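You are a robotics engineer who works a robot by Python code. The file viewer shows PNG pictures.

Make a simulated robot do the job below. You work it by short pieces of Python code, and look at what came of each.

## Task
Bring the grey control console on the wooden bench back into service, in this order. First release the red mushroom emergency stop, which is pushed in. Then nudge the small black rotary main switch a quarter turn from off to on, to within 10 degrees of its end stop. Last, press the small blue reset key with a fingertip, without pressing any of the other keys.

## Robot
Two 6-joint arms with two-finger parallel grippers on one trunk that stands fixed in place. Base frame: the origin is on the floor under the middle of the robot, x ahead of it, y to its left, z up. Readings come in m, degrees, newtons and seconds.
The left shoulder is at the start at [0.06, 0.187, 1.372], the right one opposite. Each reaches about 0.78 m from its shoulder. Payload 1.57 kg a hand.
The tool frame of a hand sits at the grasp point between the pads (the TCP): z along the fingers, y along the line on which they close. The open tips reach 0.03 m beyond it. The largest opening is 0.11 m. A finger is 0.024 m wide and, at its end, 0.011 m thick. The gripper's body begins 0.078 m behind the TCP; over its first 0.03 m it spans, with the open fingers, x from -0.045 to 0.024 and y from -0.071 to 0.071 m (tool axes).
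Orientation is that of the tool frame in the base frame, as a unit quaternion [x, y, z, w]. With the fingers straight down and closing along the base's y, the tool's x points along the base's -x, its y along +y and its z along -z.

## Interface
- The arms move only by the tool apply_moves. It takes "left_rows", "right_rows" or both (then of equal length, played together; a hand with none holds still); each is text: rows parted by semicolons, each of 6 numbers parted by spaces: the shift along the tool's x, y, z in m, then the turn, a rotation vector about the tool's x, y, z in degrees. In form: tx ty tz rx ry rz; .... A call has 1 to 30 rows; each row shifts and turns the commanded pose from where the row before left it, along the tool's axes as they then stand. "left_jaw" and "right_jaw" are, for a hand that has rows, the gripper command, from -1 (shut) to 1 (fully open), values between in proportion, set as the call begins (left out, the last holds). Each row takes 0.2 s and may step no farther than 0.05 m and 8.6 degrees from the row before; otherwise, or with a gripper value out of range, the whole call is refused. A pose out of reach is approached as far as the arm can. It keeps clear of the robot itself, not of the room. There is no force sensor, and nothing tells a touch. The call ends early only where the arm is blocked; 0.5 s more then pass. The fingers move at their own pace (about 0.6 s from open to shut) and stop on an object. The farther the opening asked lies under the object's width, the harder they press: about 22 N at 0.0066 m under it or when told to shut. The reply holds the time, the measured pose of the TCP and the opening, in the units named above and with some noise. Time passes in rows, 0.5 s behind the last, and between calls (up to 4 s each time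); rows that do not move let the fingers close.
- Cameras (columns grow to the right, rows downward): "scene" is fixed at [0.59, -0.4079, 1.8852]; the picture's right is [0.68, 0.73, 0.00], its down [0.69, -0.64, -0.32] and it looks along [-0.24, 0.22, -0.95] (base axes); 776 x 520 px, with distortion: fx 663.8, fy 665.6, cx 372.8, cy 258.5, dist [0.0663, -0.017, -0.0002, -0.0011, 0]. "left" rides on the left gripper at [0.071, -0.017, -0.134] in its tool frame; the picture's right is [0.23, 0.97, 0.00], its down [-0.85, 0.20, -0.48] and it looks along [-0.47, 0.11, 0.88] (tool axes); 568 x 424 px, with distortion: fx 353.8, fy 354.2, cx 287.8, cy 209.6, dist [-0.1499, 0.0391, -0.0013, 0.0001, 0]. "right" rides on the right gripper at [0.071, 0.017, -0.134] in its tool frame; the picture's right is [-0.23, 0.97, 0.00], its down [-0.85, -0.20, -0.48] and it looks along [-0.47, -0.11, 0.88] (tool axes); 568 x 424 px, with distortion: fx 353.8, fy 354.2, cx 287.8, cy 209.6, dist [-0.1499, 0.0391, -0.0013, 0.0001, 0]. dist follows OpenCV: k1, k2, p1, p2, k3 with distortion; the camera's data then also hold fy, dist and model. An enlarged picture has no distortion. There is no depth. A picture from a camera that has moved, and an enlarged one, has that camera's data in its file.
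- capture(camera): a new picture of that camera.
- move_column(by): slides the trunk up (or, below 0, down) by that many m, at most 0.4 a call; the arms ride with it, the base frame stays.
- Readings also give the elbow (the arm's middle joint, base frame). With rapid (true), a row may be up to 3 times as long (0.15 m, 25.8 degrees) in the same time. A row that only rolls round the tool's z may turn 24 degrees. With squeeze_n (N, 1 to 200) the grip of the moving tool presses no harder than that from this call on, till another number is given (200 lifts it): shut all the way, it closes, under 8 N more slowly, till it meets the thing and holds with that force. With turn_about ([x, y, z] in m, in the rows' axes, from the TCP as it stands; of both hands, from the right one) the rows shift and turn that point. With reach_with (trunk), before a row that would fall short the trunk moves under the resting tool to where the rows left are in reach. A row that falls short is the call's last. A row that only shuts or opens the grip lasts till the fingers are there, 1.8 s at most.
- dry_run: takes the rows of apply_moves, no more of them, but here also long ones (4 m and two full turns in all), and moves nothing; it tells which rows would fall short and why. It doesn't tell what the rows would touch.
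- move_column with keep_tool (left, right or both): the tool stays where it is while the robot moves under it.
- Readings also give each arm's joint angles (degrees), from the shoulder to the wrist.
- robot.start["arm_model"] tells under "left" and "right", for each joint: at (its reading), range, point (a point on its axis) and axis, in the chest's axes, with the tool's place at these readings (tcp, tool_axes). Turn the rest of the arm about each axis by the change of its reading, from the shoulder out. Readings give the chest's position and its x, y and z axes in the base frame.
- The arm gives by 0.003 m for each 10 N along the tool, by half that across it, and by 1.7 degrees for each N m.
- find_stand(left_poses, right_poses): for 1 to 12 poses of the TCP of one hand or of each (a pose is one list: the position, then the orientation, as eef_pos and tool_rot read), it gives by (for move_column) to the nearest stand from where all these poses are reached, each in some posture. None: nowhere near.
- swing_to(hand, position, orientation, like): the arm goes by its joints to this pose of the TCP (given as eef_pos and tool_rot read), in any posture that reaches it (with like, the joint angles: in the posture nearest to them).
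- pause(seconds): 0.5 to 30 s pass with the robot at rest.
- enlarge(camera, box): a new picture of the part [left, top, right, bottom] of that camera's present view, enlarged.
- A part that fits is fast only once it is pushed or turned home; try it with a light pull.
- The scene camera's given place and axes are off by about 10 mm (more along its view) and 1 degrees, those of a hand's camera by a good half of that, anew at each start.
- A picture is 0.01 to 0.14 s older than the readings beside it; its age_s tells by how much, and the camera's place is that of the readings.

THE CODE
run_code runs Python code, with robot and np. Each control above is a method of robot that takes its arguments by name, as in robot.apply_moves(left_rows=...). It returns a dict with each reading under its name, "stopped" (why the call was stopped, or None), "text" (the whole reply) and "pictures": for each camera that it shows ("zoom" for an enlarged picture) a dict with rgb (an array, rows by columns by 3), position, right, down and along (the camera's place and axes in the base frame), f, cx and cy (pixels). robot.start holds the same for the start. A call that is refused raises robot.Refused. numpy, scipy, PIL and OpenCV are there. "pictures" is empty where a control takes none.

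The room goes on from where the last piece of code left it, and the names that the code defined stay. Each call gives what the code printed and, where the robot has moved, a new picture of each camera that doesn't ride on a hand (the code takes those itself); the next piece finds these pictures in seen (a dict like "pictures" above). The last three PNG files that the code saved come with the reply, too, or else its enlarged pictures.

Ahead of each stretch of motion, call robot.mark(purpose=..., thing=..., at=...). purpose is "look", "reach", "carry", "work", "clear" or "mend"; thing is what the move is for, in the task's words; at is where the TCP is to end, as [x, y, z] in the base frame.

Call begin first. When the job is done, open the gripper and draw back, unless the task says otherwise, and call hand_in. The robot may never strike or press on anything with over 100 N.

Request:
begin()

```text
The code runs in /workdir/runs/start0.
clock: 0.0
left_eef_pos: [0.4057, -0.027, 1.3512]
left_tool_rot: [0.0, 1.0, 0.0, 0.0]
left_opening: 0.1101
left_joint angles: [-31.7, 25.4, 0.0, 76.8, 0.1, 77.7, 31.6]
left_elbow: [0.1908, 0.1064, 1.6165]
right_eef_pos: [0.2897, -0.379, 1.2658]
right_tool_rot: [-0.001, 1.0, 0.001, 0.0]
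right_opening: 0.1103
right_joint angles: [39.8, 10.6, 0.0, 119.8, 0.0, 49.6, -39.8]
right_elbow: [0.1272, -0.2449, 1.6463]
trunk travel left (down, up): [-0.9, 0.09]
chest position: [0.0006, -0.0007, 1.3712]
chest axes: [[1.0, 0.0004, -0.0008], [-0.0004, 1.0, 0.0011], [0.0008, -0.0011, 1.0]]
at 0 s; pictures: scene
```

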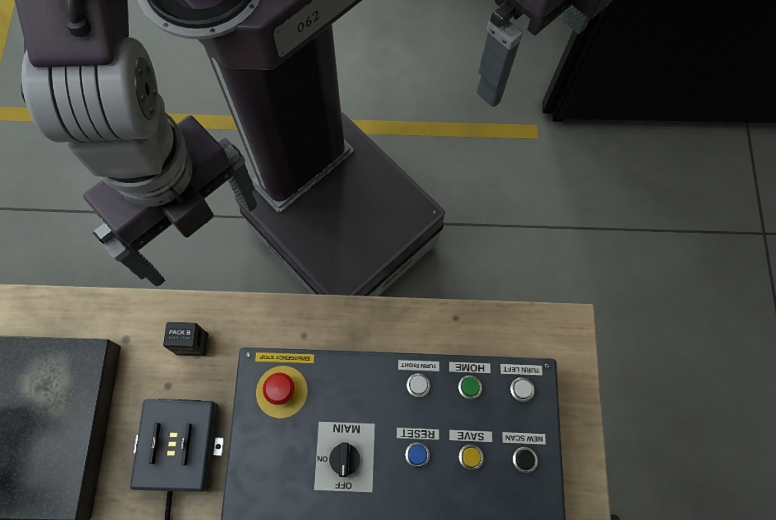

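```python
from PIL import Image
import json
print(robot.start.keys())
print(robot.start['arm_model'])
for k,v in robot.start['pictures'].items():
    print(k,{a:b for a,b in v.items() if a!='rgb'})
r=robot.enlarge(camera='scene',box=[230,335,410,505])
z1=r['pictures']['zoom']; Image.fromarray(z1['rgb']).save('z1.png')
print({a:b for a,b in z1.items() if a!='rgb'})
pl=robot.capture(camera='left')['pictures']['left']; Image.fromarray(pl['rgb']).save('l0.png')
pr=robot.capture(camera='right')['pictures']['right']; Image.fromarray(pr['rgb']).save('r0.png')
print({a:b for a,b in pl.items() if a!='rgb'})
print({a:b for a,b in pr.items() if a!='rgb'})
```

```text
dict_keys(['stopped', 'text', 'clock', 'left_eef_pos', 'left_tool_rot', 'left_opening', 'left_joint angles', 'left_elbow', 'right_eef_pos', 'right_tool_rot', 'right_opening', 'right_joint angles', 'right_elbow', 'trunk travel left (down, up)', 'chest position', 'chest axes', 'pictures', 'arm_model'])
{'left': {'at': [-31.66, 25.41, 0.0, 76.78, 0.14, 77.74, 31.58], 'range': [[-129.0, 129.0], [-18.0, 155.0], [0.0, 0.0], [2.0, 147.0], [-164.0, 164.0], [-55.0, 115.0], [-172.0, 172.0]], 'point': [[0.059, 0.1888, -0.0998], [0.0589, 0.1889, 0.0002], [0.0902, 0.1697, 0.0776], [0.1888, 0.109, 0.2441], [0.2617, 0.064, 0.2598], [0.4039, -0.0237, 0.224], [0.4039, -0.024, 0.154]], 'axis': [[-0.0008, 0.0011, 1.0], [0.5249, 0.8511, -0.0005], [0.0, 0.0, 0.0], [0.5249, 0.8511, -0.0005], [-0.8321, 0.5133, 0.21], [0.5245, 0.8514, -0.0029], [-0.0005, 0.0037, 1.0]], 'slides': [False, False, False, False, False, False, False], 'tcp': [0.404, -0.0246, -0.019], 'tool_axes': [[-1.0, 0.001, -0.0005], [0.001, 1.0, -0.0037], [0.0005, -0.0037, -1.0]]}, 'right': {'at': [39.78, 10.6, 0.0, 119.81, 0.0, 49.6, -39.8], 'range': [[-129.0, 129.0], [-18.0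, 155.0], [0.0, 0.0], [2.0, 147.0], [-164.0, 164.0], [-55.0, 115.0], [-172.0, 172.0]], 'point': [[0.059, -0.186, -0.0994], [0.0589, -0.1859, 0.0006], [0.071, -0.1959, 0.0848], [0.1243, -0.2402, 0.2754], [0.1881, -0.2932, 0.2488], [0.2882, -0.3766, 0.1382], [0.2882, -0.3767, 0.0682]], 'axis': [[0.0008, -0.0011, -1.0], [0.6398, 0.7686, -0.0003], [0.0, 0.0, 0.0], [0.6398, 0.7686, -0.0003], [0.5858, -0.4879, -0.6472], [0.6398, 0.7686, -0.0004], [0.0007, -0.0011, -1.0]], 'slides': [False, False, False, False, False, False, False], 'tcp': [0.2883, -0.3769, -0.1048], 'tool_axes': [[-1.0, -0.0005, -0.0007], [-0.0005, 1.0, -0.0011], [0.0007, -0.0011, -1.0]]}}
scene {'position': array([ 0.59  , -0.4079,  1.8852]), 'right': array([0.6791, 0.7341, 0.    ]), 'down': array([ 0.6944, -0.6424, -0.3242]), 'along': array([-0.238 ,  0.2202, -0.946 ]), 'f': 663.8, 'cx': 372.8, 'cy': 258.5, 'fy': 665.6, 'dist': array([ 0.0663, -0.017 , -0.0002, -0.0011,  0.    ]), 'model': 'radial', 'age_s': 0.032}
right {'position': array([ 0.2196, -0.3628,  1.4008]), 'right': array([0.227 , 0.9739, 0.0011]), 'down': array([ 0.8557, -0.2   ,  0.4771]), 'along': array([ 0.4649, -0.1073, -0.8788]), 'f': 353.8, 'cx': 287.8, 'cy': 209.6, 'fy': 354.2, 'dist': array([-1.499e-01,  3.910e-02, -1.300e-03,  1.000e-04,  0.000e+00]), 'model': 'radial', 'age_s': 0.022}
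left {'position': array([ 0.3353, -0.0444,  1.4858]), 'right': array([-0.2274,  0.9738, -0.    ]), 'down': array([0.8552, 0.1997, 0.4782]), 'along': array([ 0.4656,  0.1088, -0.8782]), 'f': 353.8, 'cx': 287.8, 'cy': 209.6, 'fy': 354.2, 'dist': array([-1.499e-01,  3.910e-02, -1.300e-03,  1.000e-04,  0.000e+00]), 'model': 'radial', 'age_s': 0.043}
{'position': array([ 0.59  , -0.4079,  1.8852]), 'right': array([0.6791, 0.7341, 0.    ]), 'down': array([ 0.6944, -0.6424, -0.3242]), 'along': array([-0.238 ,  0.2202, -0.946 ]), 'f': 2055.8, 'cx': 550.5, 'cy': -235.5, 'age_s': 0.032}
{'position': array([ 0.3353, -0.0444,  1.4858]), 'right': array([-0.2274,  0.9738, -0.    ]), 'down': array([0.8552, 0.1997, 0.4782]), 'along': array([ 0.4656,  0.1088, -0.8782]), 'f': 353.8, 'cx': 287.8, 'cy': 209.6, 'fy': 354.2, 'dist': array([-1.499e-01,  3.910e-02, -1.300e-03,  1.000e-04,  0.000e+00]), 'model': 'radial', 'age_s': 0.043}
{'position': array([ 0.2196, -0.3628,  1.4008]), 'right': array([0.227 , 0.9739, 0.0011]), 'down': array([ 0.8557, -0.2   ,  0.4771]), 'along': array([ 0.4649, -0.1073, -0.8788]), 'f': 353.8, 'cx': 287.8, 'cy': 209.6, 'fy': 354.2, 'dist': array([-1.499e-01,  3.910e-02, -1.300e-03,  1.000e-04,  0.000e+00]), 'model': 'radial', 'age_s': 0.022}
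at 0 s; pictures: z1.png, l0.png, r0.png
```

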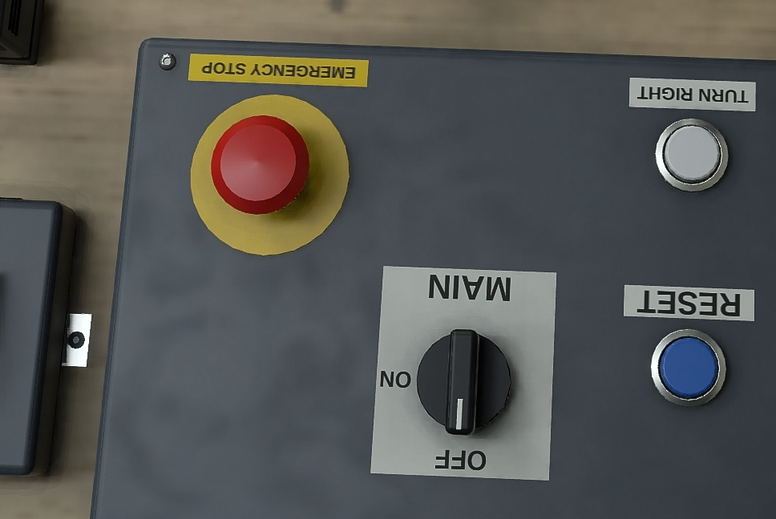

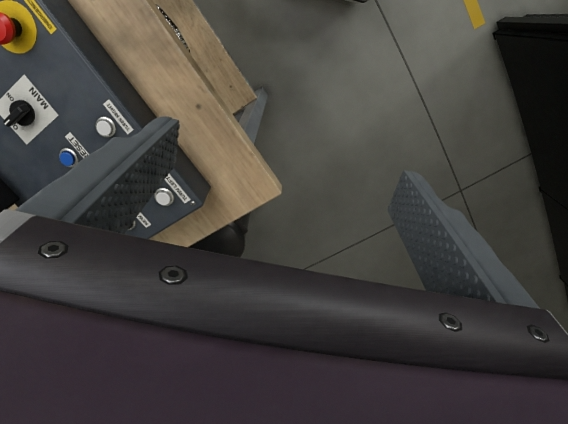

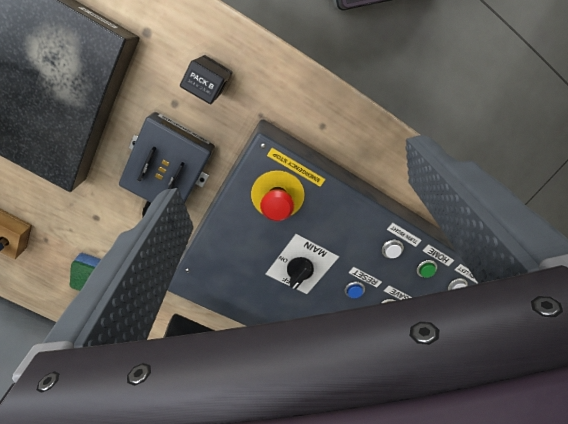

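```python
def zoom(cam,box,name):
    z=robot.enlarge(camera=cam,box=box)['pictures']['zoom']; Image.fromarray(z['rgb']).save(name); 
    print(name,z['rgb'].shape,{a:b for a,b in z.items() if a!='rgb'})
    return z
zr=zoom('right',[230,130,450,320],'zr.png')
zl=zoom('left',[0,0,200,220],'zl.png')
zs=zoom('scene',[220,330,580,520],'zs.png')
```

```text
zr.png (421, 568, 3) {'position': array([ 0.2196, -0.3628,  1.4008]), 'right': array([0.227 , 0.9739, 0.0011]), 'down': array([ 0.8557, -0.2   ,  0.4771]), 'along': array([ 0.4649, -0.1073, -0.8788]), 'f': 751.0, 'cx': 165.8, 'cy': 175.1, 'age_s': 0.022}
zl.png (421, 568, 3) {'position': array([ 0.3353, -0.0444,  1.4858]), 'right': array([-0.2274,  0.9738, -0.    ]), 'down': array([0.8552, 0.1997, 0.4782]), 'along': array([ 0.4656,  0.1088, -0.8782]), 'f': 592.5, 'cx': 564.1, 'cy': 401.2, 'age_s': 0.043}
zs.png (519, 776, 3) {'position': array([ 0.59  , -0.4079,  1.8852]), 'right': array([0.6791, 0.7341, 0.    ]), 'down': array([ 0.6944, -0.6424, -0.3242]), 'along': array([-0.238 ,  0.2202, -0.946 ]), 'f': 1438.6, 'cx': 329.5, 'cy': -55.7, 'age_s': 0.032}
at 0 s; pictures: zr.png, zl.png, zs.png
```

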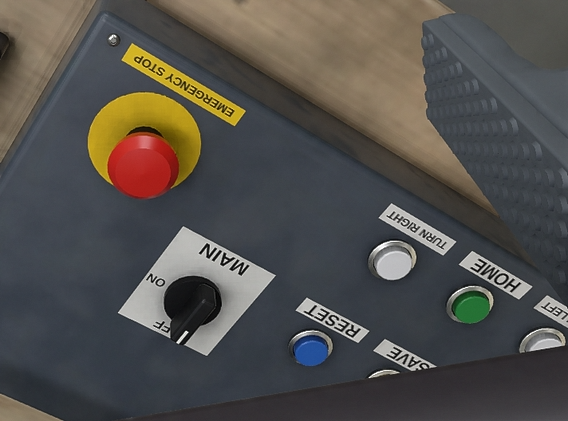

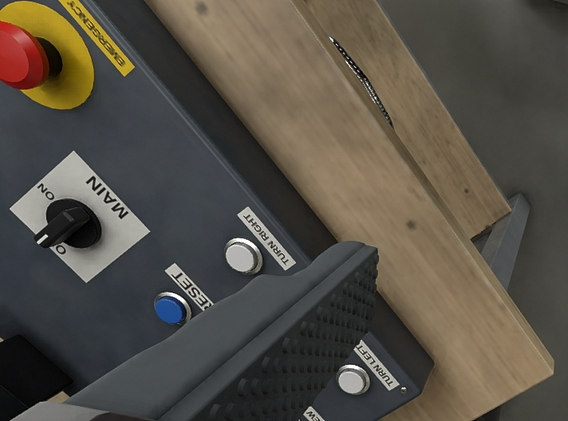

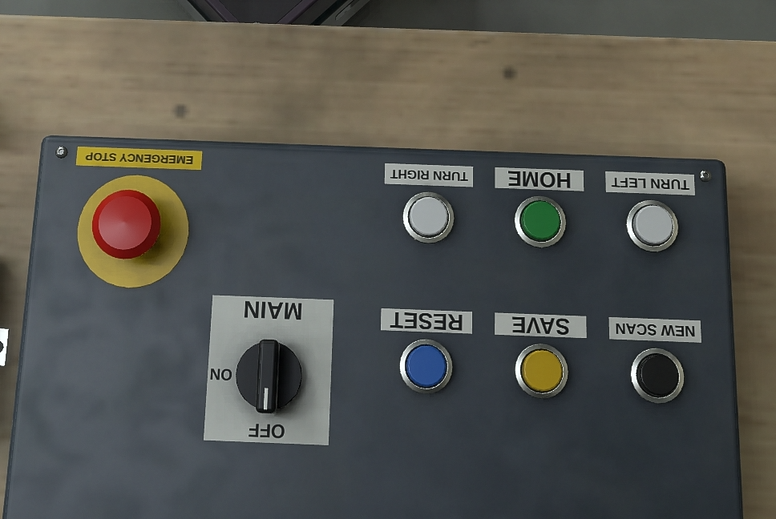

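```python
import cv2
def ray(p,uv):
    u,v=uv
    if 'dist' in p and p.get('dist') is not None:
        K=np.array([[p['f'],0,p['cx']],[0,p.get('fy',p['f']),p['cy']],[0,0,1]])
        x,y=cv2.undistortPoints(np.array([[[u,v]]],float),K,np.array(p['dist']))[0,0]
    else:
        x=(u-p['cx'])/p['f']; y=(v-p['cy'])/p['f']
    d=p['along']+x*p['right']+y*p['down']
    return np.array(p['position']),d/np.linalg.norm(d)
def tri(obs):
    A=np.zeros((3,3));b=np.zeros(3);rs=[ray(p,uv) for p,uv in obs]
    for o,d in rs:
        M=np.eye(3)-np.outer(d,d);A+=M;b+=M@o
    X=np.linalg.solve(A,b)
    return X,[round(float(np.linalg.norm(np.cross(X-o,d)))*1000,1) for o,d in rs]
def proj(p,X):
    q=np.array(X)-p['position']; x=q@p['right']/(q@p['along']); y=q@p['down']/(q@p['along'])
    if 'dist' in p and p.get('dist') is not None:
        k1,k2,p1,p2,k3=p['dist']; r2=x*x+y*y; s=1+k1*r2+k2*r2*r2
        x,y=x*s+2*p1*x*y+p2*(r2+2*x*x), y*s+p1*(r2+2*y*y)+2*p2*x*y
    return np.array([p['cx']+p['f']*x,p['cy']+p.get('fy',p['f'])*y])
L={
'plate_a(main,ON side)':[(zs,(212.5,295.3)),(zr,(184,227)),(zl,(74,151))],
'plate_b(main,keys side)':[(zs,(333.5,299.5)),(zr,(275.5,275)),(zl,(150,231))],
'plate_c(off,keys)':[(zs,(329,445)),(zr,(207,355.5)),(zl,(86,282))],
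'plate_d(off,ON)':[(zs,(204,440)),(zr,(118.5,313)),(zl,(9.5,208.5))],
'reset':[(zs,(426,367)),(zr,(311,350.5)),(zl,(168.5,309.5))],
'turnright':[(zs,(428,216)),(zr,(394,264)),(zl,(240.5,256.5))],
'turnleft':[(zs,(652,225)),(zl,(350.5,381))],
'home':[(zs,(540,221)),(zr,(472,307))],
'screw1':[(zs,(61,152)),(zr,(113,40))],
'screw2':[(zs,(705,175.5)),(zl,(403,389.5))],
'estop top':[(zs,(124.5,224)),(zr,(142,169))],
'yellow':[(zs,(133,231.5)),(zr,(144.5,142)),(zl,(45,54))],
'lab1':[(zs,(202,151.3)),(zr,(245.5,111)),(zl,(134.5,66))],
'lab2':[(zs,(201.5,170.3)),(zr,(235,126)),(zl,(125,77))],
'mark':[(zs,(265.5,398)),(zr,(183.5,337)),(zl,(42,238))],
'knot':[(zs,(509,73)),(zl,(411,225))],
'knot2':[(zs,(180,111)),(zl,(202,8))],
}
for k,o in L.items():
    X,e=tri(o); print(k,X.round(4),e, [tri([o[i],o[j]])[0].round(3) for i,j in [(0,1),(0,2),(1,2)]] if len(o)==3 else '')
```

```text
plate_a(main,ON side) [ 0.4774 -0.4079  0.9838] [4.9, 3.9, 6.0] [array([ 0.481, -0.408,  0.984]), array([ 0.476, -0.407,  0.981]), array([ 0.474, -0.408,  0.987])]
plate_b(main,keys side) [ 0.5294 -0.3557  0.9834] [5.3, 4.0, 6.3] [array([ 0.533, -0.355,  0.984]), array([ 0.528, -0.355,  0.98 ]), array([ 0.525, -0.357,  0.987])]
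plate_c(off,keys) [ 0.5888 -0.4151  0.983 ] [5.8, 4.4, 6.7] [array([ 0.592, -0.415,  0.984]), array([ 0.588, -0.414,  0.979]), array([ 0.584, -0.416,  0.987])]
plate_d(off,ON) [ 0.5366 -0.4673  0.9833] [5.5, 4.5, 6.2] [array([ 0.54 , -0.467,  0.985]), array([ 0.536, -0.466,  0.98 ]), array([ 0.533, -0.468,  0.987])]
reset [ 0.5957 -0.3424  0.9894] [5.8, 3.6, 7.0] [array([ 0.6  , -0.341,  0.989]), array([ 0.595, -0.342,  0.985]), array([ 0.59 , -0.343,  0.995])]
turnright [ 0.5324 -0.2788  0.9907] [5.2, 3.8, 7.2] [array([ 0.537, -0.278,  0.991]), array([ 0.531, -0.278,  0.986]), array([ 0.527, -0.28 ,  0.996])]
turnleft [ 0.6305 -0.1805  0.9844] [5.6, 5.6] 
home [ 0.5858 -0.2289  0.9898] [2.1, 2.1] 
screw1 [ 0.3485 -0.42    0.9818] [3.5, 3.5] 
screw2 [ 0.6323 -0.132   0.9778] [5.9, 5.9] 
estop top [ 0.4171 -0.4192  1.0152] [3.3, 3.3] 
yellow [ 0.4132 -0.4188  0.9814] [6.0, 3.4, 6.7] [array([ 0.417, -0.419,  0.98 ]), array([ 0.412, -0.418,  0.979]), array([ 0.409, -0.419,  0.986])]
lab1 [ 0.4057 -0.3543  0.9837] [5.3, 3.5, 6.3] [array([ 0.409, -0.354,  0.982]), array([ 0.404, -0.353,  0.982]), array([ 0.403, -0.355,  0.987])]
lab2 [ 0.4146 -0.3623  0.983 ] [5.2, 3.3, 6.0] [array([ 0.418, -0.362,  0.981]), array([ 0.413, -0.361,  0.981]), array([ 0.411, -0.363,  0.987])]
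mark [ 0.5449 -0.4239  1.0104] [5.3, 4.1, 6.5] [array([ 0.548, -0.424,  1.012]), array([ 0.544, -0.423,  1.006]), array([ 0.54 , -0.424,  1.015])]
knot [ 0.4938 -0.156   0.905 ] [5.9, 5.9] 
knot2 [ 0.3581 -0.341   0.9076] [5.5, 5.5]
at 0 s; pictures: none, as the robot has not moved
```

```python
z2=zoom('scene',[235,345,325,425],'z2.png')
z3=zoom('right',[240,160,320,235],'z3.png')
z4=zoom('left',[0,0,70,70],'z4.png')
```

```text
z2.png (519, 776, 3) {'position': array([ 0.59  , -0.4079,  1.8852]), 'right': array([0.6791, 0.7341, 0.    ]), 'down': array([ 0.6944, -0.6424, -0.3242]), 'along': array([-0.238 ,  0.2202, -0.946 ]), 'f': 4340.5, 'cx': 991.7, 'cy': -561.9, 'age_s': 0.032}
z3.png (421, 568, 3) {'position': array([ 0.2196, -0.3628,  1.4008]), 'right': array([0.227 , 0.9739, 0.0011]), 'down': array([ 0.8557, -0.2   ,  0.4771]), 'along': array([ 0.4649, -0.1073, -0.8788]), 'f': 1980.9, 'cx': 327.9, 'cy': 278.6, 'age_s': 0.022}
z4.png (421, 568, 3) {'position': array([ 0.3353, -0.0444,  1.4858]), 'right': array([-0.2274,  0.9738, -0.    ]), 'down': array([0.8552, 0.1997, 0.4782]), 'along': array([ 0.4656,  0.1088, -0.8782]), 'f': 1679.0, 'cx': 1598.5, 'cy': 1136.9, 'age_s': 0.043}
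at 0 s; pictures: z2.png, z3.png, z4.png
```

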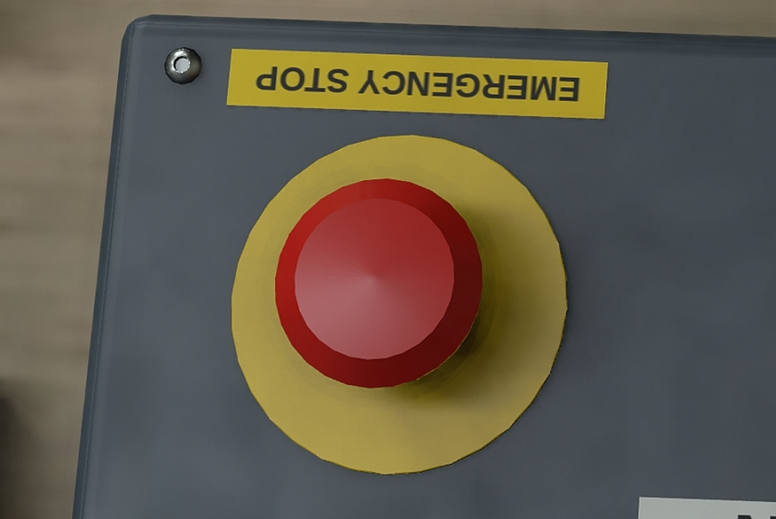

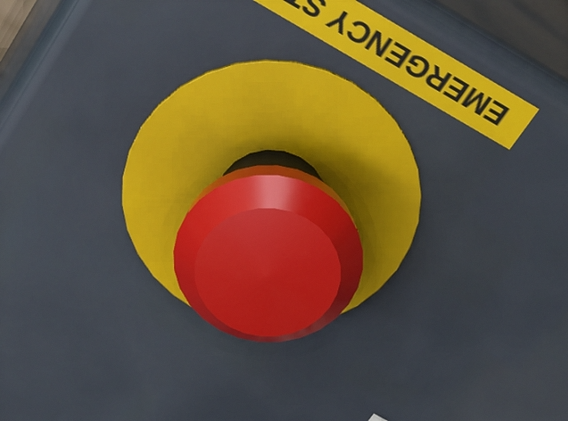

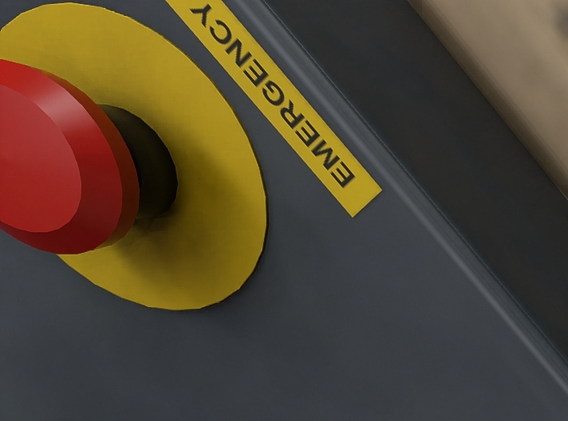

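```python
from scipy.spatial.transform import Rotation as Rot, Slerp
zf1=zoom('scene',[460,10,550,115],'zf1.png')
zf2=zoom('scene',[85,130,275,295],'zf2.png')
zf3=zoom('right',[110,110,490,300],'zf3.png')
Rdown=Rot.from_quat([0,1,0,0])
def ori(yaw,lean=0,side=0):
    # lean>0: fingers point away from the camera side
    return Rot.from_euler('z',yaw,degrees=True)*Rdown*Rot.from_euler('y',-lean,degrees=True)*Rot.from_euler('x',side,degrees=True)
print(ori(-45,20).as_matrix().round(3))
cmd={'p':np.array(robot.start['right_eef_pos']),'R':Rot.from_quat(robot.start['right_tool_rot'])}
def rows_of(poses,p=None,R=None):
    p=cmd['p'] if p is None else p; R=cmd['R'] if R is None else R
    out=[]
    for q,S in poses:
        t=R.inv().apply(np.array(q)-p); rv=(R.inv()*S).as_rotvec(degrees=True)
        out.append(' '.join('%.5f'%a for a in t)+' '+' '.join('%.3f'%a for a in rv)); p=np.array(q);R=S
    return '; '.join(out)
for name,P in {'lean':[([0.413,-0.419,1.10],ori(-45)),([0.413,-0.419,1.02],ori(-45)),([0.413,-0.419,1.08],ori(-45)),([0.555,-0.40,1.025],ori(-45,15)),([0.525,-0.43,1.025],ori(-45,15)),([0.59,-0.335,1.012],ori(-45,15))],
 'vert':[([0.413,-0.419,1.02],ori(-45)),([0.505,-0.411,1.028],ori(-45)),([0.533,-0.38,1.028],ori(-45)),([0.533,-0.411,1.028],ori(-45)),([0.596,-0.342,1.015],ori(-45))]}.items():
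    print(name,robot.dry_run(right_rows=rows_of(P))['text'])
```

```text
zf1.png (519, 776, 3) {'position': array([ 0.59  , -0.4079,  1.8852]), 'right': array([0.6791, 0.7341, 0.    ]), 'down': array([ 0.6944, -0.6424, -0.3242]), 'along': array([-0.238 ,  0.2202, -0.946 ]), 'f': 3336.2, 'cx': -271.9, 'cy': 1233.6, 'age_s': 0.032}
zf2.png (519, 776, 3) {'position': array([ 0.59  , -0.4079,  1.8852]), 'right': array([0.6791, 0.7341, 0.    ]), 'down': array([ 0.6944, -0.6424, -0.3242]), 'along': array([-0.238 ,  0.2202, -0.946 ]), 'f': 2103.0, 'cx': 992.1, 'cy': 404.2, 'age_s': 0.032}
zf3.png (421, 568, 3) {'position': array([ 0.2196, -0.3628,  1.4008]), 'right': array([0.227 , 0.9739, 0.0011]), 'down': array([ 0.8557, -0.2   ,  0.4771]), 'along': array([ 0.4649, -0.1073, -0.8788]), 'f': 499.9, 'cx': 264.1, 'cy': 217.1, 'age_s': 0.022}
[[-0.664  0.707  0.242]
 [ 0.664  0.707 -0.242]
 [-0.342  0.    -0.94 ]]
lean every row is in reach
vert right hand would fall short: row 5 (row 5: the arm is stretched; short by 0.06 m and 0.0 degrees; no clear posture reaches the last pose from here; it does with the tool turned by [0.0, -30.0, 0.0] degrees about the base axes; with reach_with the robot looks for a place from which the rows are in reach)
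at 0 s; pictures: scene, zf1.png, zf2.png, zf3.png
```

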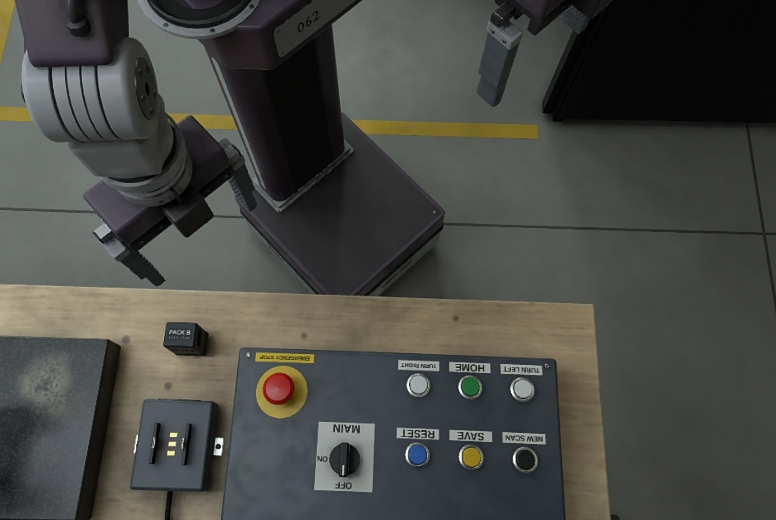

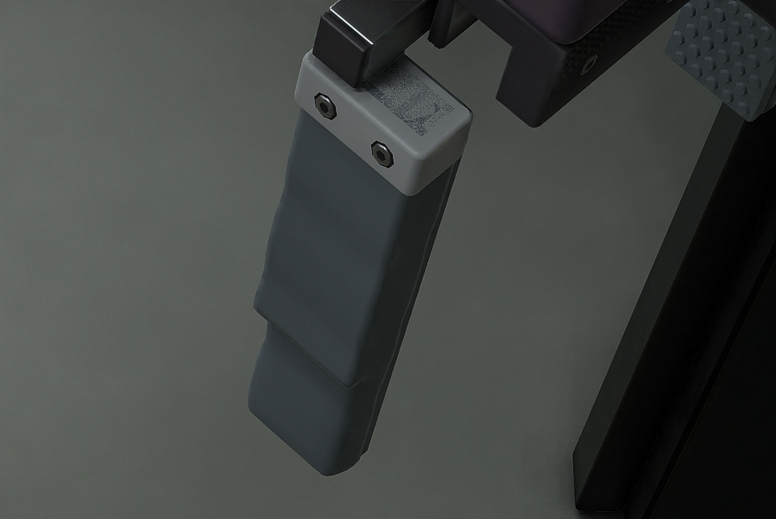

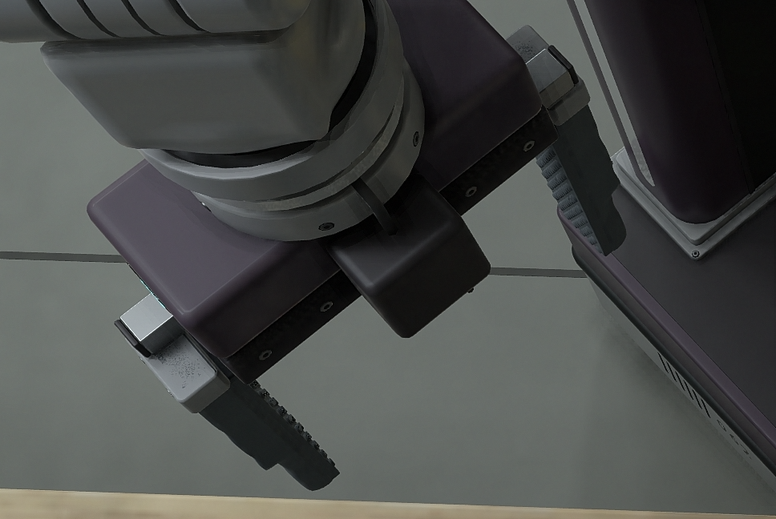

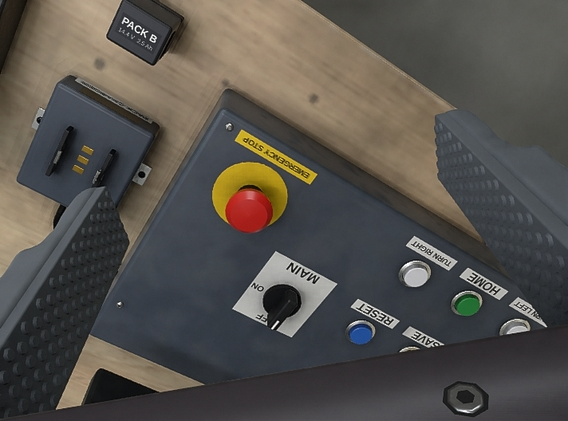

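```python
from PIL import ImageDraw
def tool2base(r,x):
    return np.array(r['right_eef_pos'])+Rot.from_quat(r['right_tool_rot']).apply(x)
def draw(p,lines,name,scale=1):
    im=Image.fromarray(p['rgb']).resize((p['rgb'].shape[1]*scale,p['rgb'].shape[0]*scale),Image.LANCZOS); d=ImageDraw.Draw(im)
    for ln in lines:
        pts=[tuple((proj(p,X)+0.5)*scale-0.5) for X in ln]
        d.line(pts,fill=(0,255,0),width=1)
    im.save(name)
def fingerlines(r,op):
    out=[]
    for s in (1,-1):
        y0=s*op/2;y1=s*(op/2+0.011)
        out.append([tool2base(r,x) for x in [(0.012,y0,-0.03),(0.012,y0,0.03),(-0.012,y0,0.03),(-0.012,y0,-0.03)]])
        out.append([tool2base(r,x) for x in [(0.012,y0,0.03),(0.012,y1,0.03),(0.012,y1,0.01)]])
    return out
a=zoom('right',[120,170,220,270],'a.png'); b=zoom('right',[385,120,485,220],'b.png')
draw(a,fingerlines(robot.start,0.11),'a.png'); draw(b,fingerlines(robot.start,0.11),'b.png')
```

```text
a.png (421, 568, 3) {'position': array([ 0.2196, -0.3628,  1.4008]), 'right': array([0.227 , 0.9739, 0.0011]), 'down': array([ 0.8557, -0.2   ,  0.4771]), 'along': array([ 0.4649, -0.1073, -0.8788]), 'f': 1435.6, 'cx': 776.5, 'cy': 165.8, 'age_s': 0.022}
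b.png (421, 568, 3) {'position': array([ 0.2196, -0.3628,  1.4008]), 'right': array([0.227 , 0.9739, 0.0011]), 'down': array([ 0.8557, -0.2   ,  0.4771]), 'along': array([ 0.4649, -0.1073, -0.8788]), 'f': 1411.1, 'cx': -328.5, 'cy': 376.9, 'age_s': 0.022}
at 0 s; pictures: a.png, b.png
```

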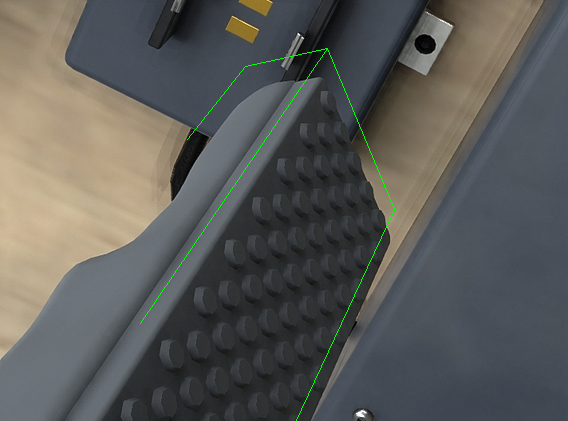

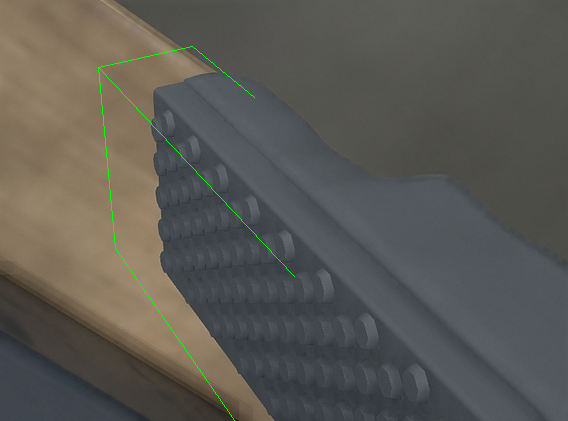

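```python
def zq(cam,box):
    return robot.enlarge(camera=cam,box=box)['pictures']['zoom']
V0={'r':robot.start,'zr':zr,'fa':a,'fb':b,'plate':zq('right',[255,222,355,302]),'estop':zq('right',[240,135,340,230]),'keys':zq('right',[335,215,455,305])}
S0={'plate':zq('scene',[295,410,405,502]),'estop':z2,'keys':zq('scene',[385,350,505,480]),'reset':zq('scene',[375,415,465,485]),'zs':zs}
L0={'plate':zq('left',[0,65,90,155]),'reset':zq('left',[40,110,130,180]),'estop':z4,'zl':zl}
def smooth(n):
    s=np.arange(1,n+1)/n
    return s*s*(3-2*s)
def path_to(p,R,n):
    sl=Slerp([0,1],Rot.concatenate([cmd['R'],R]))
    return [(cmd['p']+(np.array(p)-cmd['p'])*s,sl(s)) for s in smooth(n)]
def go(poses,jaw=None,**kw):
    args=dict(right_rows=rows_of(poses),**kw)
    if jaw is not None: args['right_jaw']=jaw
    r=robot.apply_moves(**args)
    cmd['p']=np.array(poses[-1][0],float);cmd['R']=poses[-1][1]
    e=np.array(r['right_eef_pos'])-cmd['p']; er=(Rot.from_quat(r['right_tool_rot'])*cmd['R'].inv()).as_rotvec(degrees=True)
    print('stopped',r['stopped'],'t',r['clock'],'pos',r['right_eef_pos'],'err mm',(e*1000).round(1),'rot err',er.round(2),'open',r['right_opening'],'j',r['right_joint angles'],'chest',r['chest position'])
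    return r
def jaw_for(w): return w/0.11*2-1
robot.mark(purpose='reach',thing='red mushroom emergency stop',at=[0.414,-0.419,1.085])
r1=go(path_to([0.414,-0.419,1.085],ori(-45),10),jaw=jaw_for(0.07))
p1=robot.capture(camera='right')['pictures']['right']; Image.fromarray(p1['rgb']).resize((1136,848),Image.LANCZOS).save('r1.png')
print(r1['text'])
```

```text
stopped None t 3.1 pos [0.4148, -0.4196, 1.0858] err mm [ 0.8 -0.6  0.8] rot err [-0.23  0.34 -0.03] open 0.07 j [33.0, 53.2, 0.0, 91.7, -0.5, 35.0, 12.4] chest [0.0022, -0.0029, 1.3716]
clock: 3.1
left_eef_pos: [0.4057, -0.0271, 1.3514]
left_tool_rot: [0.0, 1.0, 0.001, 0.0]
left_opening: 0.1101
left_joint angles: [-31.7, 25.2, 0.0, 77.0, 0.1, 77.8, 31.6]
left_elbow: [0.187, 0.1068, 1.6161]
right_eef_pos: [0.4148, -0.4196, 1.0858]
right_tool_rot: [0.383, 0.924, -0.003, -0.002]
right_opening: 0.07
right_joint angles: [33.0, 53.2, 0.0, 91.7, -0.5, 35.0, 12.4]
right_elbow: [0.2686, -0.3228, 1.517]
right joints allow a turn about the tool's z of: [160.0, -180.0]
trunk travel left (down, up): [-0.9, 0.09]
chest position: [0.0022, -0.0029, 1.3716]
chest axes: [[1.0, 0.0, -0.0014], [0.0, 1.0, 0.0014], [0.0014, -0.0014, 1.0]]
at 3 s; pictures: scene, r1.png
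```

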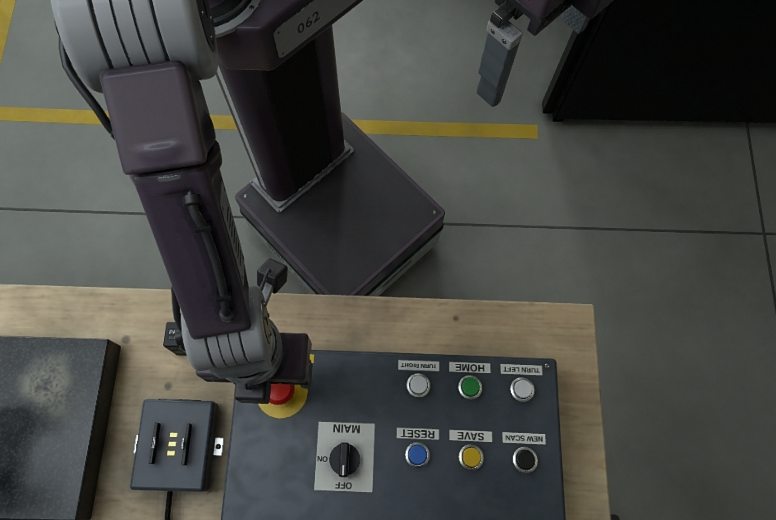

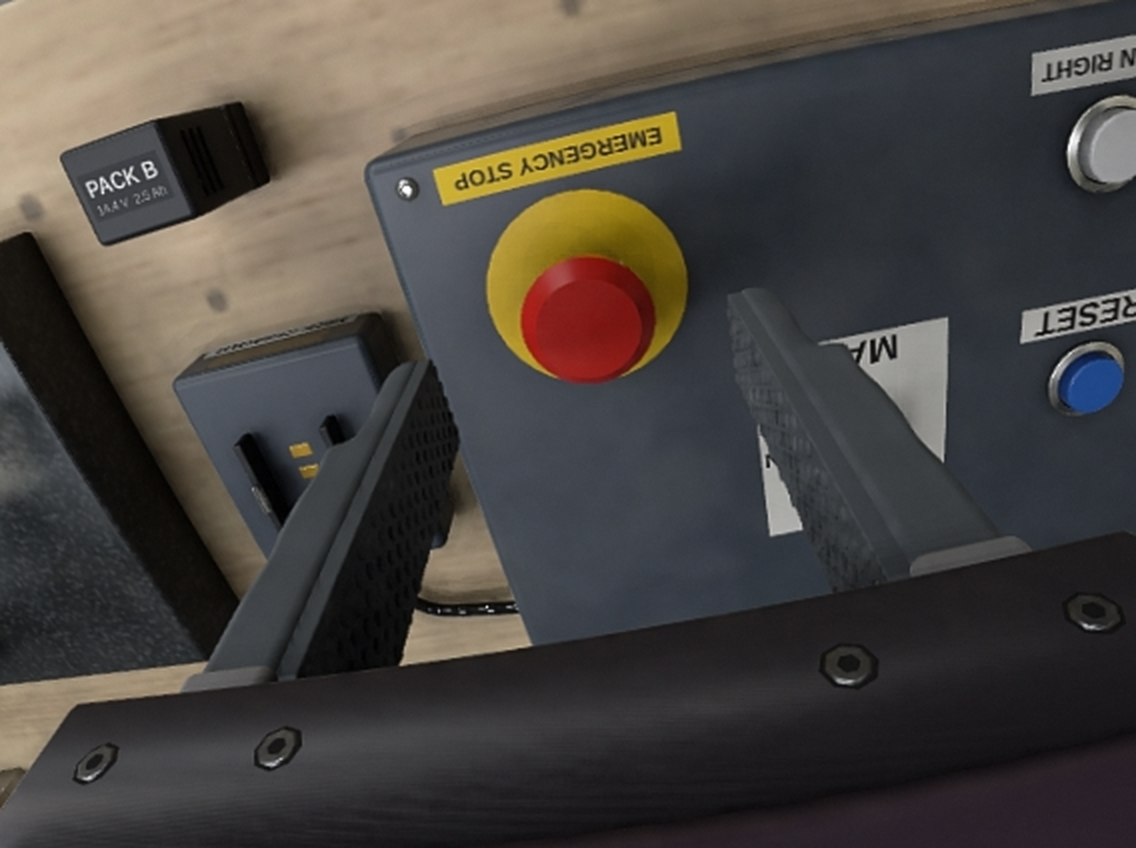

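```python
V1={'r':r1,'full':p1,'estop':zq('right',[195,50,385,200]),'plate':zq('right',[350,135,510,280]),'reset':zq('right',[480,135,568,220]),'tr':zq('right',[480,10,568,105]),'fa':zq('right',[170,160,265,255]),'fb':zq('right',[340,125,435,220])}
def montage(ps,name,cols=2):
    w=max(p['rgb'].shape[1] for p in ps);h=max(p['rgb'].shape[0] for p in ps)
    im=Image.new('RGB',(w*cols,h*((len(ps)+cols-1)//cols)))
    for i,p in enumerate(ps): im.paste(Image.fromarray(p['rgb']),((i%cols)*w,(i//cols)*h))
    im.save(name)
montage([V1['estop'],V1['plate'],V1['reset'],V1['tr']],'m1.png')
montage([V0['estop'],V0['plate'],V0['keys'],L0['plate']],'m0.png')
montage([V1['fa'],V1['fb'],L0['reset']],'m2.png')
```

```text
at 3 s; pictures: m1.png, m0.png, m2.png
```

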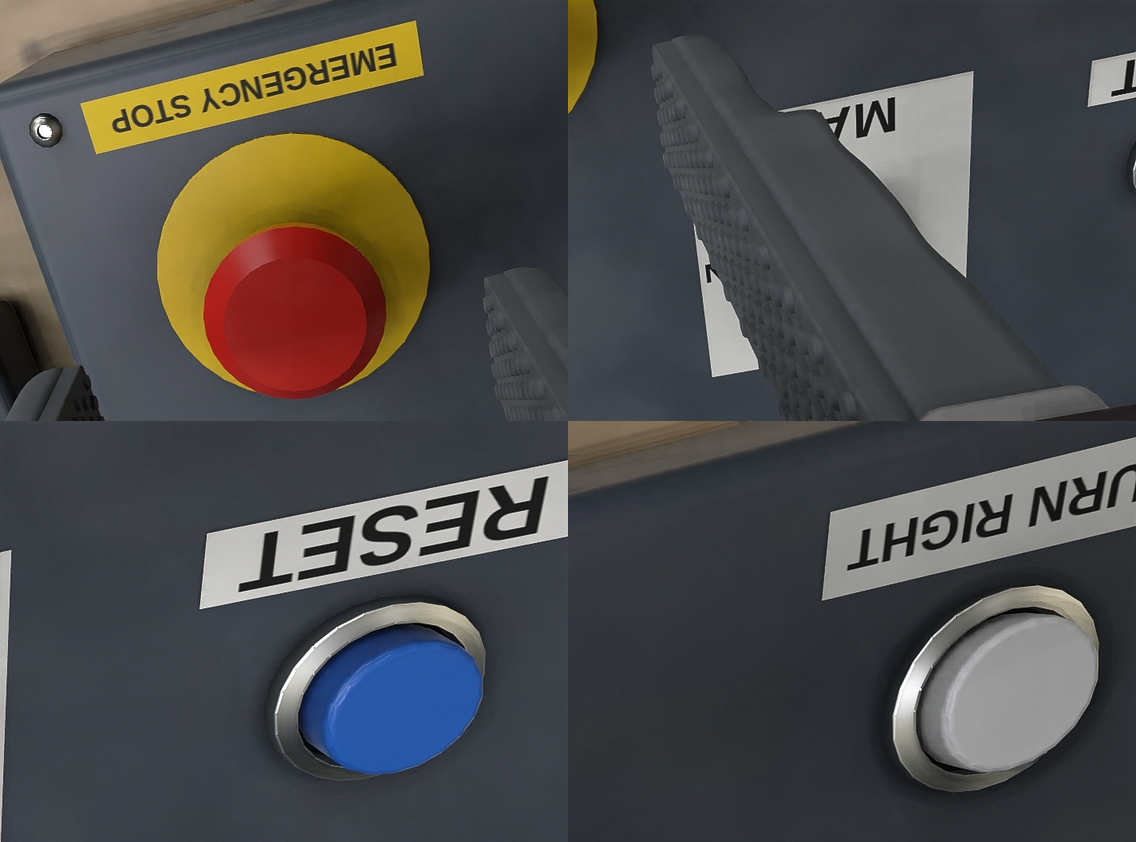

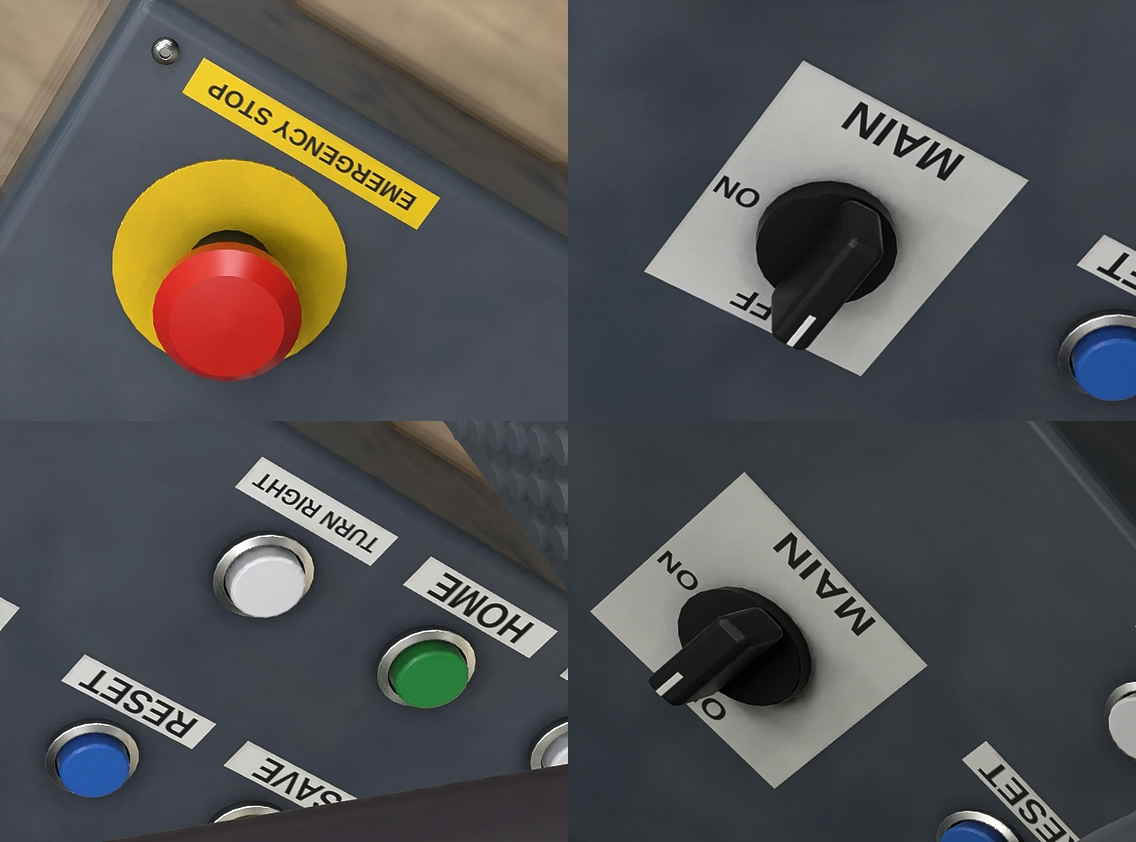

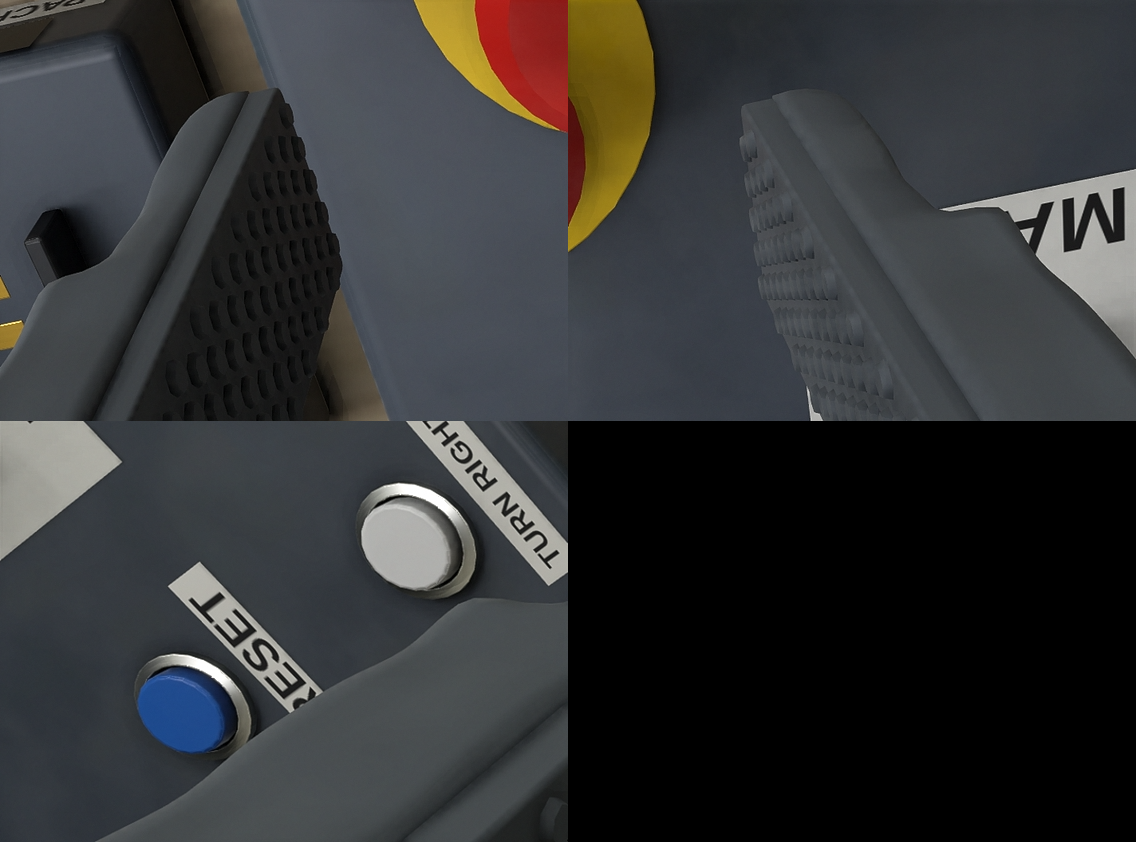

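```python
from scipy.optimize import least_squares
def sub(p,uv,w=5):
    g=cv2.cvtColor(p['rgb'],cv2.COLOR_RGB2GRAY)
    c=cv2.cornerSubPix(g,np.array([[uv]],np.float32),(w,w),(-1,-1),(3,40,0.01))[0,0]
    return tuple(map(float,c)) if np.linalg.norm(c-uv)<4 else uv
OBS=[] # name, cam, picture, uv, poseid
def add(name,cam,p,uv,pid,refine=True,sig=1.0):
    OBS.append((name,cam,p,sub(p,uv) if refine else uv,pid,sig))
for n,uv in dict(e1=(416,20),e2=(423,76),e3=(96,154),e4=(80,103)).items(): add(n,'R',V1['estop'],uv,1)
for n,uv in dict(pb=(973-568,71),pd=(712-568,377)).items(): add(n,'R',V1['plate'],uv,1)
for n,uv in dict(r4=(207,533-421),r3=(200,608-421)).items(): add(n,'R',V1['reset'],uv,1)
for n,uv in dict(t4=(831-568,512-421),t3=(822-568,600-421)).items(): add(n,'R',V1['tr'],uv,1)
for n,uv in dict(e1=(439,198),e2=(418,229),e3=(182,92),e4=(203,58)).items(): add(n,'R',V0['estop'],uv,0)
for n,uv in dict(pa=(804-568,61),pb=(1028-568,181),pc=(861-568,376),pd=(644-568,271)).items(): add(n,'R',V0['plate'],uv,0)
for n,uv in dict(t4=(262,457-421),t3=(235,486-421),t1=(397,537-421),t2=(373,565-421),r4=(86,655-421),r3=(62,681-421),r1=(216,724-421),r2=(194,748-421)).items(): add(n,'R',V0['keys'],uv,0)
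for n,uv in dict(pa=(744-568,472-421),pb=(927-568,665-421),pc=(774-568,788-421),pd=(590-568,610-421)).items(): add(n,'L',L0['plate'],uv,'L')
for n,uv in dict(r4=(199,562-421),r3=(168,586-421),t2=(549,585-421)).items(): add(n,'L',L0['reset'],uv,'L')
for n,uv in dict(e1=(381,190),e2=(353,217)).items(): add(n,'L',L0['estop'],uv,'L')
for n,uv in dict(e1=(608,62),e2=(604,119),e3=(227,105),e4=(232,49)).items(): add(n,'S',S0['estop'],uv,'S')
def rez(pfrom,uv,pto):
    o,d=ray(pfrom,uv); return tuple(proj(pto,o+d))
for n,uv in dict(pa=(212.5,295.3),pb=(333.5,299.5),pc=(329,445),pd=(204,440)).items(): add(n,'S',S0['plate'],rez(zs,uv,S0['plate']),'S')
for n,uv in dict(r4=(381,308),r3=(380.5,330),r1=(472.5,312),r2=(472.5,334),t4=(385,163.5),t3=(384.5,184),t1=(473,166.5),t2=(473,187)).items(): add(n,'S',S0['keys'],rez(zs,uv,S0['keys']),'S')
# fingertip corners (tool frame): picture, uv, sign y, x, opening, reading
FING=[(V0['fa'],(320,77),-1,0.012,0.1103,robot.start),(V0['fb'],(154,89),1,0.012,0.1103,robot.start),
      (V1['fa'],(277,88),-1,0.012,0.07,r1),(V1['fb'],(742-568,104),1,0.012,0.07,r1),
      (V0['fa'],(390,240),-1,-0.012,0.1103,robot.start),(V0['fb'],(166,270),1,-0.012,0.1103,robot.start)]
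def camR(p): return np.array([p['right'],p['down'],p['along']]).T
def corr(p,d,dp=None):
    q=dict(p); R=camR(p); q['position']=np.array(p['position'])+R@d[:3]; R2=R@Rot.from_rotvec(d[3:6]).as_matrix()
    if dp is not None:
        q['position']=q['position']+dp[:3]; R2=Rot.from_rotvec(dp[3:]).as_matrix()@R2
    q['right'],q['down'],q['along']=R2.T; return q
def solve(verbose=True):
    global CAL,PTS,DP,FO
    names=sorted({o[0] for o in OBS}); pids=sorted({o[4] for o in OBS if o[1]=='R'})
    X0=np.array([tri([(o[2],o[3]) for o in OBS if o[0]==n])[0] for n in names])
    def unpack(x):
        cal={'R':x[0:6],'L':x[6:12],'S':x[12:18]}; fo=x[18:21]; dp={k:x[21+6*i:27+6*i] for i,k in enumerate(pids)}
        return cal,fo,dp,dict(zip(names,x[21+6*len(pids):].reshape(-1,3)))
    def res(x,show=False):
        cal,fo,dp,P=unpack(x); r=[]
        for n,c,p,uv,pid,sig in OBS:
            e=proj(corr(p,cal[c],dp.get(pid)),P[n])-uv; r+=list(e/p['f']/0.0006/sig)
            if show and np.linalg.norm(e)>2: print(n,c,pid,e.round(1))
        for p,uv,s,xx,op,rd in FING:
            X=tool2base(rd,[xx-np.sign(xx)*fo[0],s*(op/2+fo[1]),0.03+fo[2]])
            e=proj(corr(p,cal['R']),X)-uv; r+=list(e/p['f']/0.003)
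            if show: print('finger',e.round(1))
        for c,(sp,sr) in {'R':(0.0035,0.35),'L':(0.0035,0.35),'S':(0.008,0.6)}.items():
            r+=list(cal[c][:3]/sp)+list(cal[c][3:]/np.radians(sr))
        r+=list((fo-[0.0005,0.001,0])/[0.0007,0.001,0.001])
        for k in pids: r+=list(dp[k][:3]/0.0004)+list(dp[k][3:]/np.radians(0.08))
        zs_=np.array([P[n][2] for n in names if n[0] in 'eprt' and len(n)==2]); r+=list((zs_-zs_.mean())/0.0003)
        return np.array(r)
    x0=np.concatenate([np.zeros(21+6*len(pids)),X0.ravel()])
    s=least_squares(res,x0,x_scale=0.001,loss='soft_l1',f_scale=2)
    CAL,FO,DP,PTS=unpack(s.x); res(s.x,verbose)
    sd=np.sqrt(np.diag(np.linalg.inv(s.jac.T@s.jac)))
    print('cost',s.cost,'fo',FO*1000)
    for c in CAL: print(c,(CAL[c][:3]*1000).round(1),np.degrees(CAL[c][3:]).round(2))
    for k in DP: print('pose',k,(DP[k][:3]*1000).round(2),np.degrees(DP[k][3:]).round(2))
    for n,v in zip(names,sd[21+6*len(pids):].reshape(-1,3)): print(n,PTS[n].round(4),(v*1000).round(1))
solve()
```

```text
finger [-3.6 -9.1]
finger [ -3.7 -10.4]
finger [ 7.1 10.5]
finger [ 7.4 12.8]
finger [-2.  -2.4]
finger [-2.3  0.6]
cost 18.82314754998574 fo [-0.32711815  1.48089338 -0.29607237]
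R [-2.6 -3.2  5.8] [-0.09  0.1  -0.24]
L [1.  4.4 1.8] [-0.3  -0.17 -0.03]
S [-0.8  1.6 -5.8] [-0.16 -0.29  0.09]
pose 0 [ 0.02  0.09 -0.07] [ 0.02 -0.01  0.01]
pose 1 [-0.07 -0.11  0.06] [-0.02  0.01  0.01]
e1 [ 0.4081 -0.3584  0.9773] [0.8 0.7 1.9]
e2 [ 0.4166 -0.3669  0.9772] [0.8 0.7 1.9]
e3 [ 0.3601 -0.4235  0.9772] [0.7 0.7 1.9]
e4 [ 0.3516 -0.4151  0.9772] [0.7 0.7 1.9]
pa [ 0.4802 -0.4127  0.9772] [0.9 0.9 1.9]
pb [ 0.5331 -0.3597  0.9772] [1.1 0.9 1.9]
pc [ 0.5933 -0.4197  0.9772] [1.2 1.1 1.9]
pd [ 0.5404 -0.4728  0.9772] [1.  1.  1.9]
r1 [ 0.5963 -0.302   0.9772] [1.3 1.1 1.9]
r2 [ 0.6056 -0.3112  0.9772] [1.3 1.1 1.9]
r3 [ 0.566  -0.3508  0.9772] [1.2 1.  1.9]
r4 [ 0.5568 -0.3416  0.9773] [1.1 1.  1.9]
t1 [ 0.5327 -0.2384  0.9772] [1.3 1.1 1.9]
t2 [ 0.5419 -0.2477  0.9773] [1.3 1.  1.9]
t3 [ 0.5024 -0.2873  0.9772] [1.1 0.9 1.9]
t4 [ 0.4932 -0.2781  0.9772] [1.1 0.9 1.9]
at 3 s; pictures: none, as the robot has not moved
```

```python
c=robot.capture(camera='right'); print(c['text'])
def mount(p,r):
    R=Rot.from_quat(r['right_tool_rot']); return R.inv().apply(p['position']-np.array(r['right_eef_pos'])), R.inv().as_matrix()@camR(p)
print(mount(pr,robot.start))
if 'right_eef_pos' in c: print(mount(c['pictures']['right'],c))
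print(p1['position'],V1['fa']['position'],c['pictures']['right']['position'])
MP=np.array([0.0706,0.0172,-0.1344]); MR=np.array([[-0.2274,0.9738,0],[-0.8552,-0.1997,-0.4782],[-0.4656,-0.1088,0.8782]]).T
def toolpose(p):
    R=Rot.from_matrix(camR(p)@MR.T); return {'right_eef_pos':p['position']-R.apply(MP),'right_tool_rot':R.as_quat()}
print(toolpose(pr),toolpose(p1))
FING=[(p,uv,s,x,op,toolpose(p)) for p,uv,s,x,op,rd in FING]
solve()
```

```text
taken
(array([ 0.07006719,  0.01661013, -0.13496719]), array([[-2.28947344e-01, -8.55299244e-01, -4.64682713e-01],
       [ 9.73444305e-01, -2.00756398e-01, -1.09986965e-01],
       [ 8.47344305e-04, -4.77500756e-01,  8.78582713e-01]]))
[ 0.3746 -0.3564  1.2199] [ 0.3746 -0.3564  1.2199] [ 0.3746 -0.3564  1.2199]
{'right_eef_pos': array([ 0.29008489, -0.37977967,  1.26631159]), 'right_tool_rot': array([-2.19464419e-04,  9.99999624e-01,  7.04260721e-04, -4.56003364e-04])} {'right_eef_pos': array([ 0.41207007, -0.41917239,  1.08573897]), 'right_tool_rot': array([ 3.83121355e-01,  9.23694423e-01, -2.57302930e-03,  1.38502435e-04])}
finger [ 0.8 -0.6]
finger [-0.4 -0.2]
finger [-0.4 -1. ]
finger [0.2 1.5]
finger [-1.4 -2.2]
finger [-0.2  1.3]
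cost 6.4059332187933755 fo [ 0.27537557  1.41465397 -0.34155658]
R [-3.7 -2.9  5.8] [-0.05  0.14 -0.22]
L [-0.   4.   1.6] [-0.26 -0.17 -0.01]
S [-1.6  1.6 -4.7] [-0.16 -0.31  0.1 ]
pose 0 [-0.05  0.15 -0.09] [0.03 0.   0.01]
pose 1 [-0.   -0.16  0.08] [-0.03  0.01  0.02]
e1 [ 0.4073 -0.359   0.978 ] [0.8 0.7 1.9]
e2 [ 0.4158 -0.3675  0.978 ] [0.8 0.7 1.9]
e3 [ 0.3595 -0.424   0.9779] [0.7 0.7 1.9]
e4 [ 0.351  -0.4156  0.978 ] [0.7 0.7 1.9]
pa [ 0.4793 -0.4133  0.978 ] [0.9 0.8 1.9]
pb [ 0.5321 -0.3603  0.9779] [1.  0.9 1.9]
pc [ 0.5922 -0.4202  0.9779] [1.2 1.  1.9]
pd [ 0.5393 -0.4731  0.9779] [1.  1.  1.9]
r1 [ 0.5952 -0.3027  0.9779] [1.3 1.1 1.9]
r2 [ 0.6044 -0.3119  0.9779] [1.3 1.1 1.9]
r3 [ 0.5649 -0.3515  0.978 ] [1.1 0.9 1.9]
r4 [ 0.5558 -0.3423  0.978 ] [1.1 0.9 1.9]
t1 [ 0.5318 -0.2392  0.978 ] [1.2 1.  1.9]
t2 [ 0.5409 -0.2485  0.978 ] [1.2 1.  1.9]
t3 [ 0.5014 -0.2881  0.9779] [1.  0.9 1.9]
t4 [ 0.4923 -0.2789  0.9779] [1.  0.9 1.9]
at 3 s; pictures: none, as the robot has not moved
```

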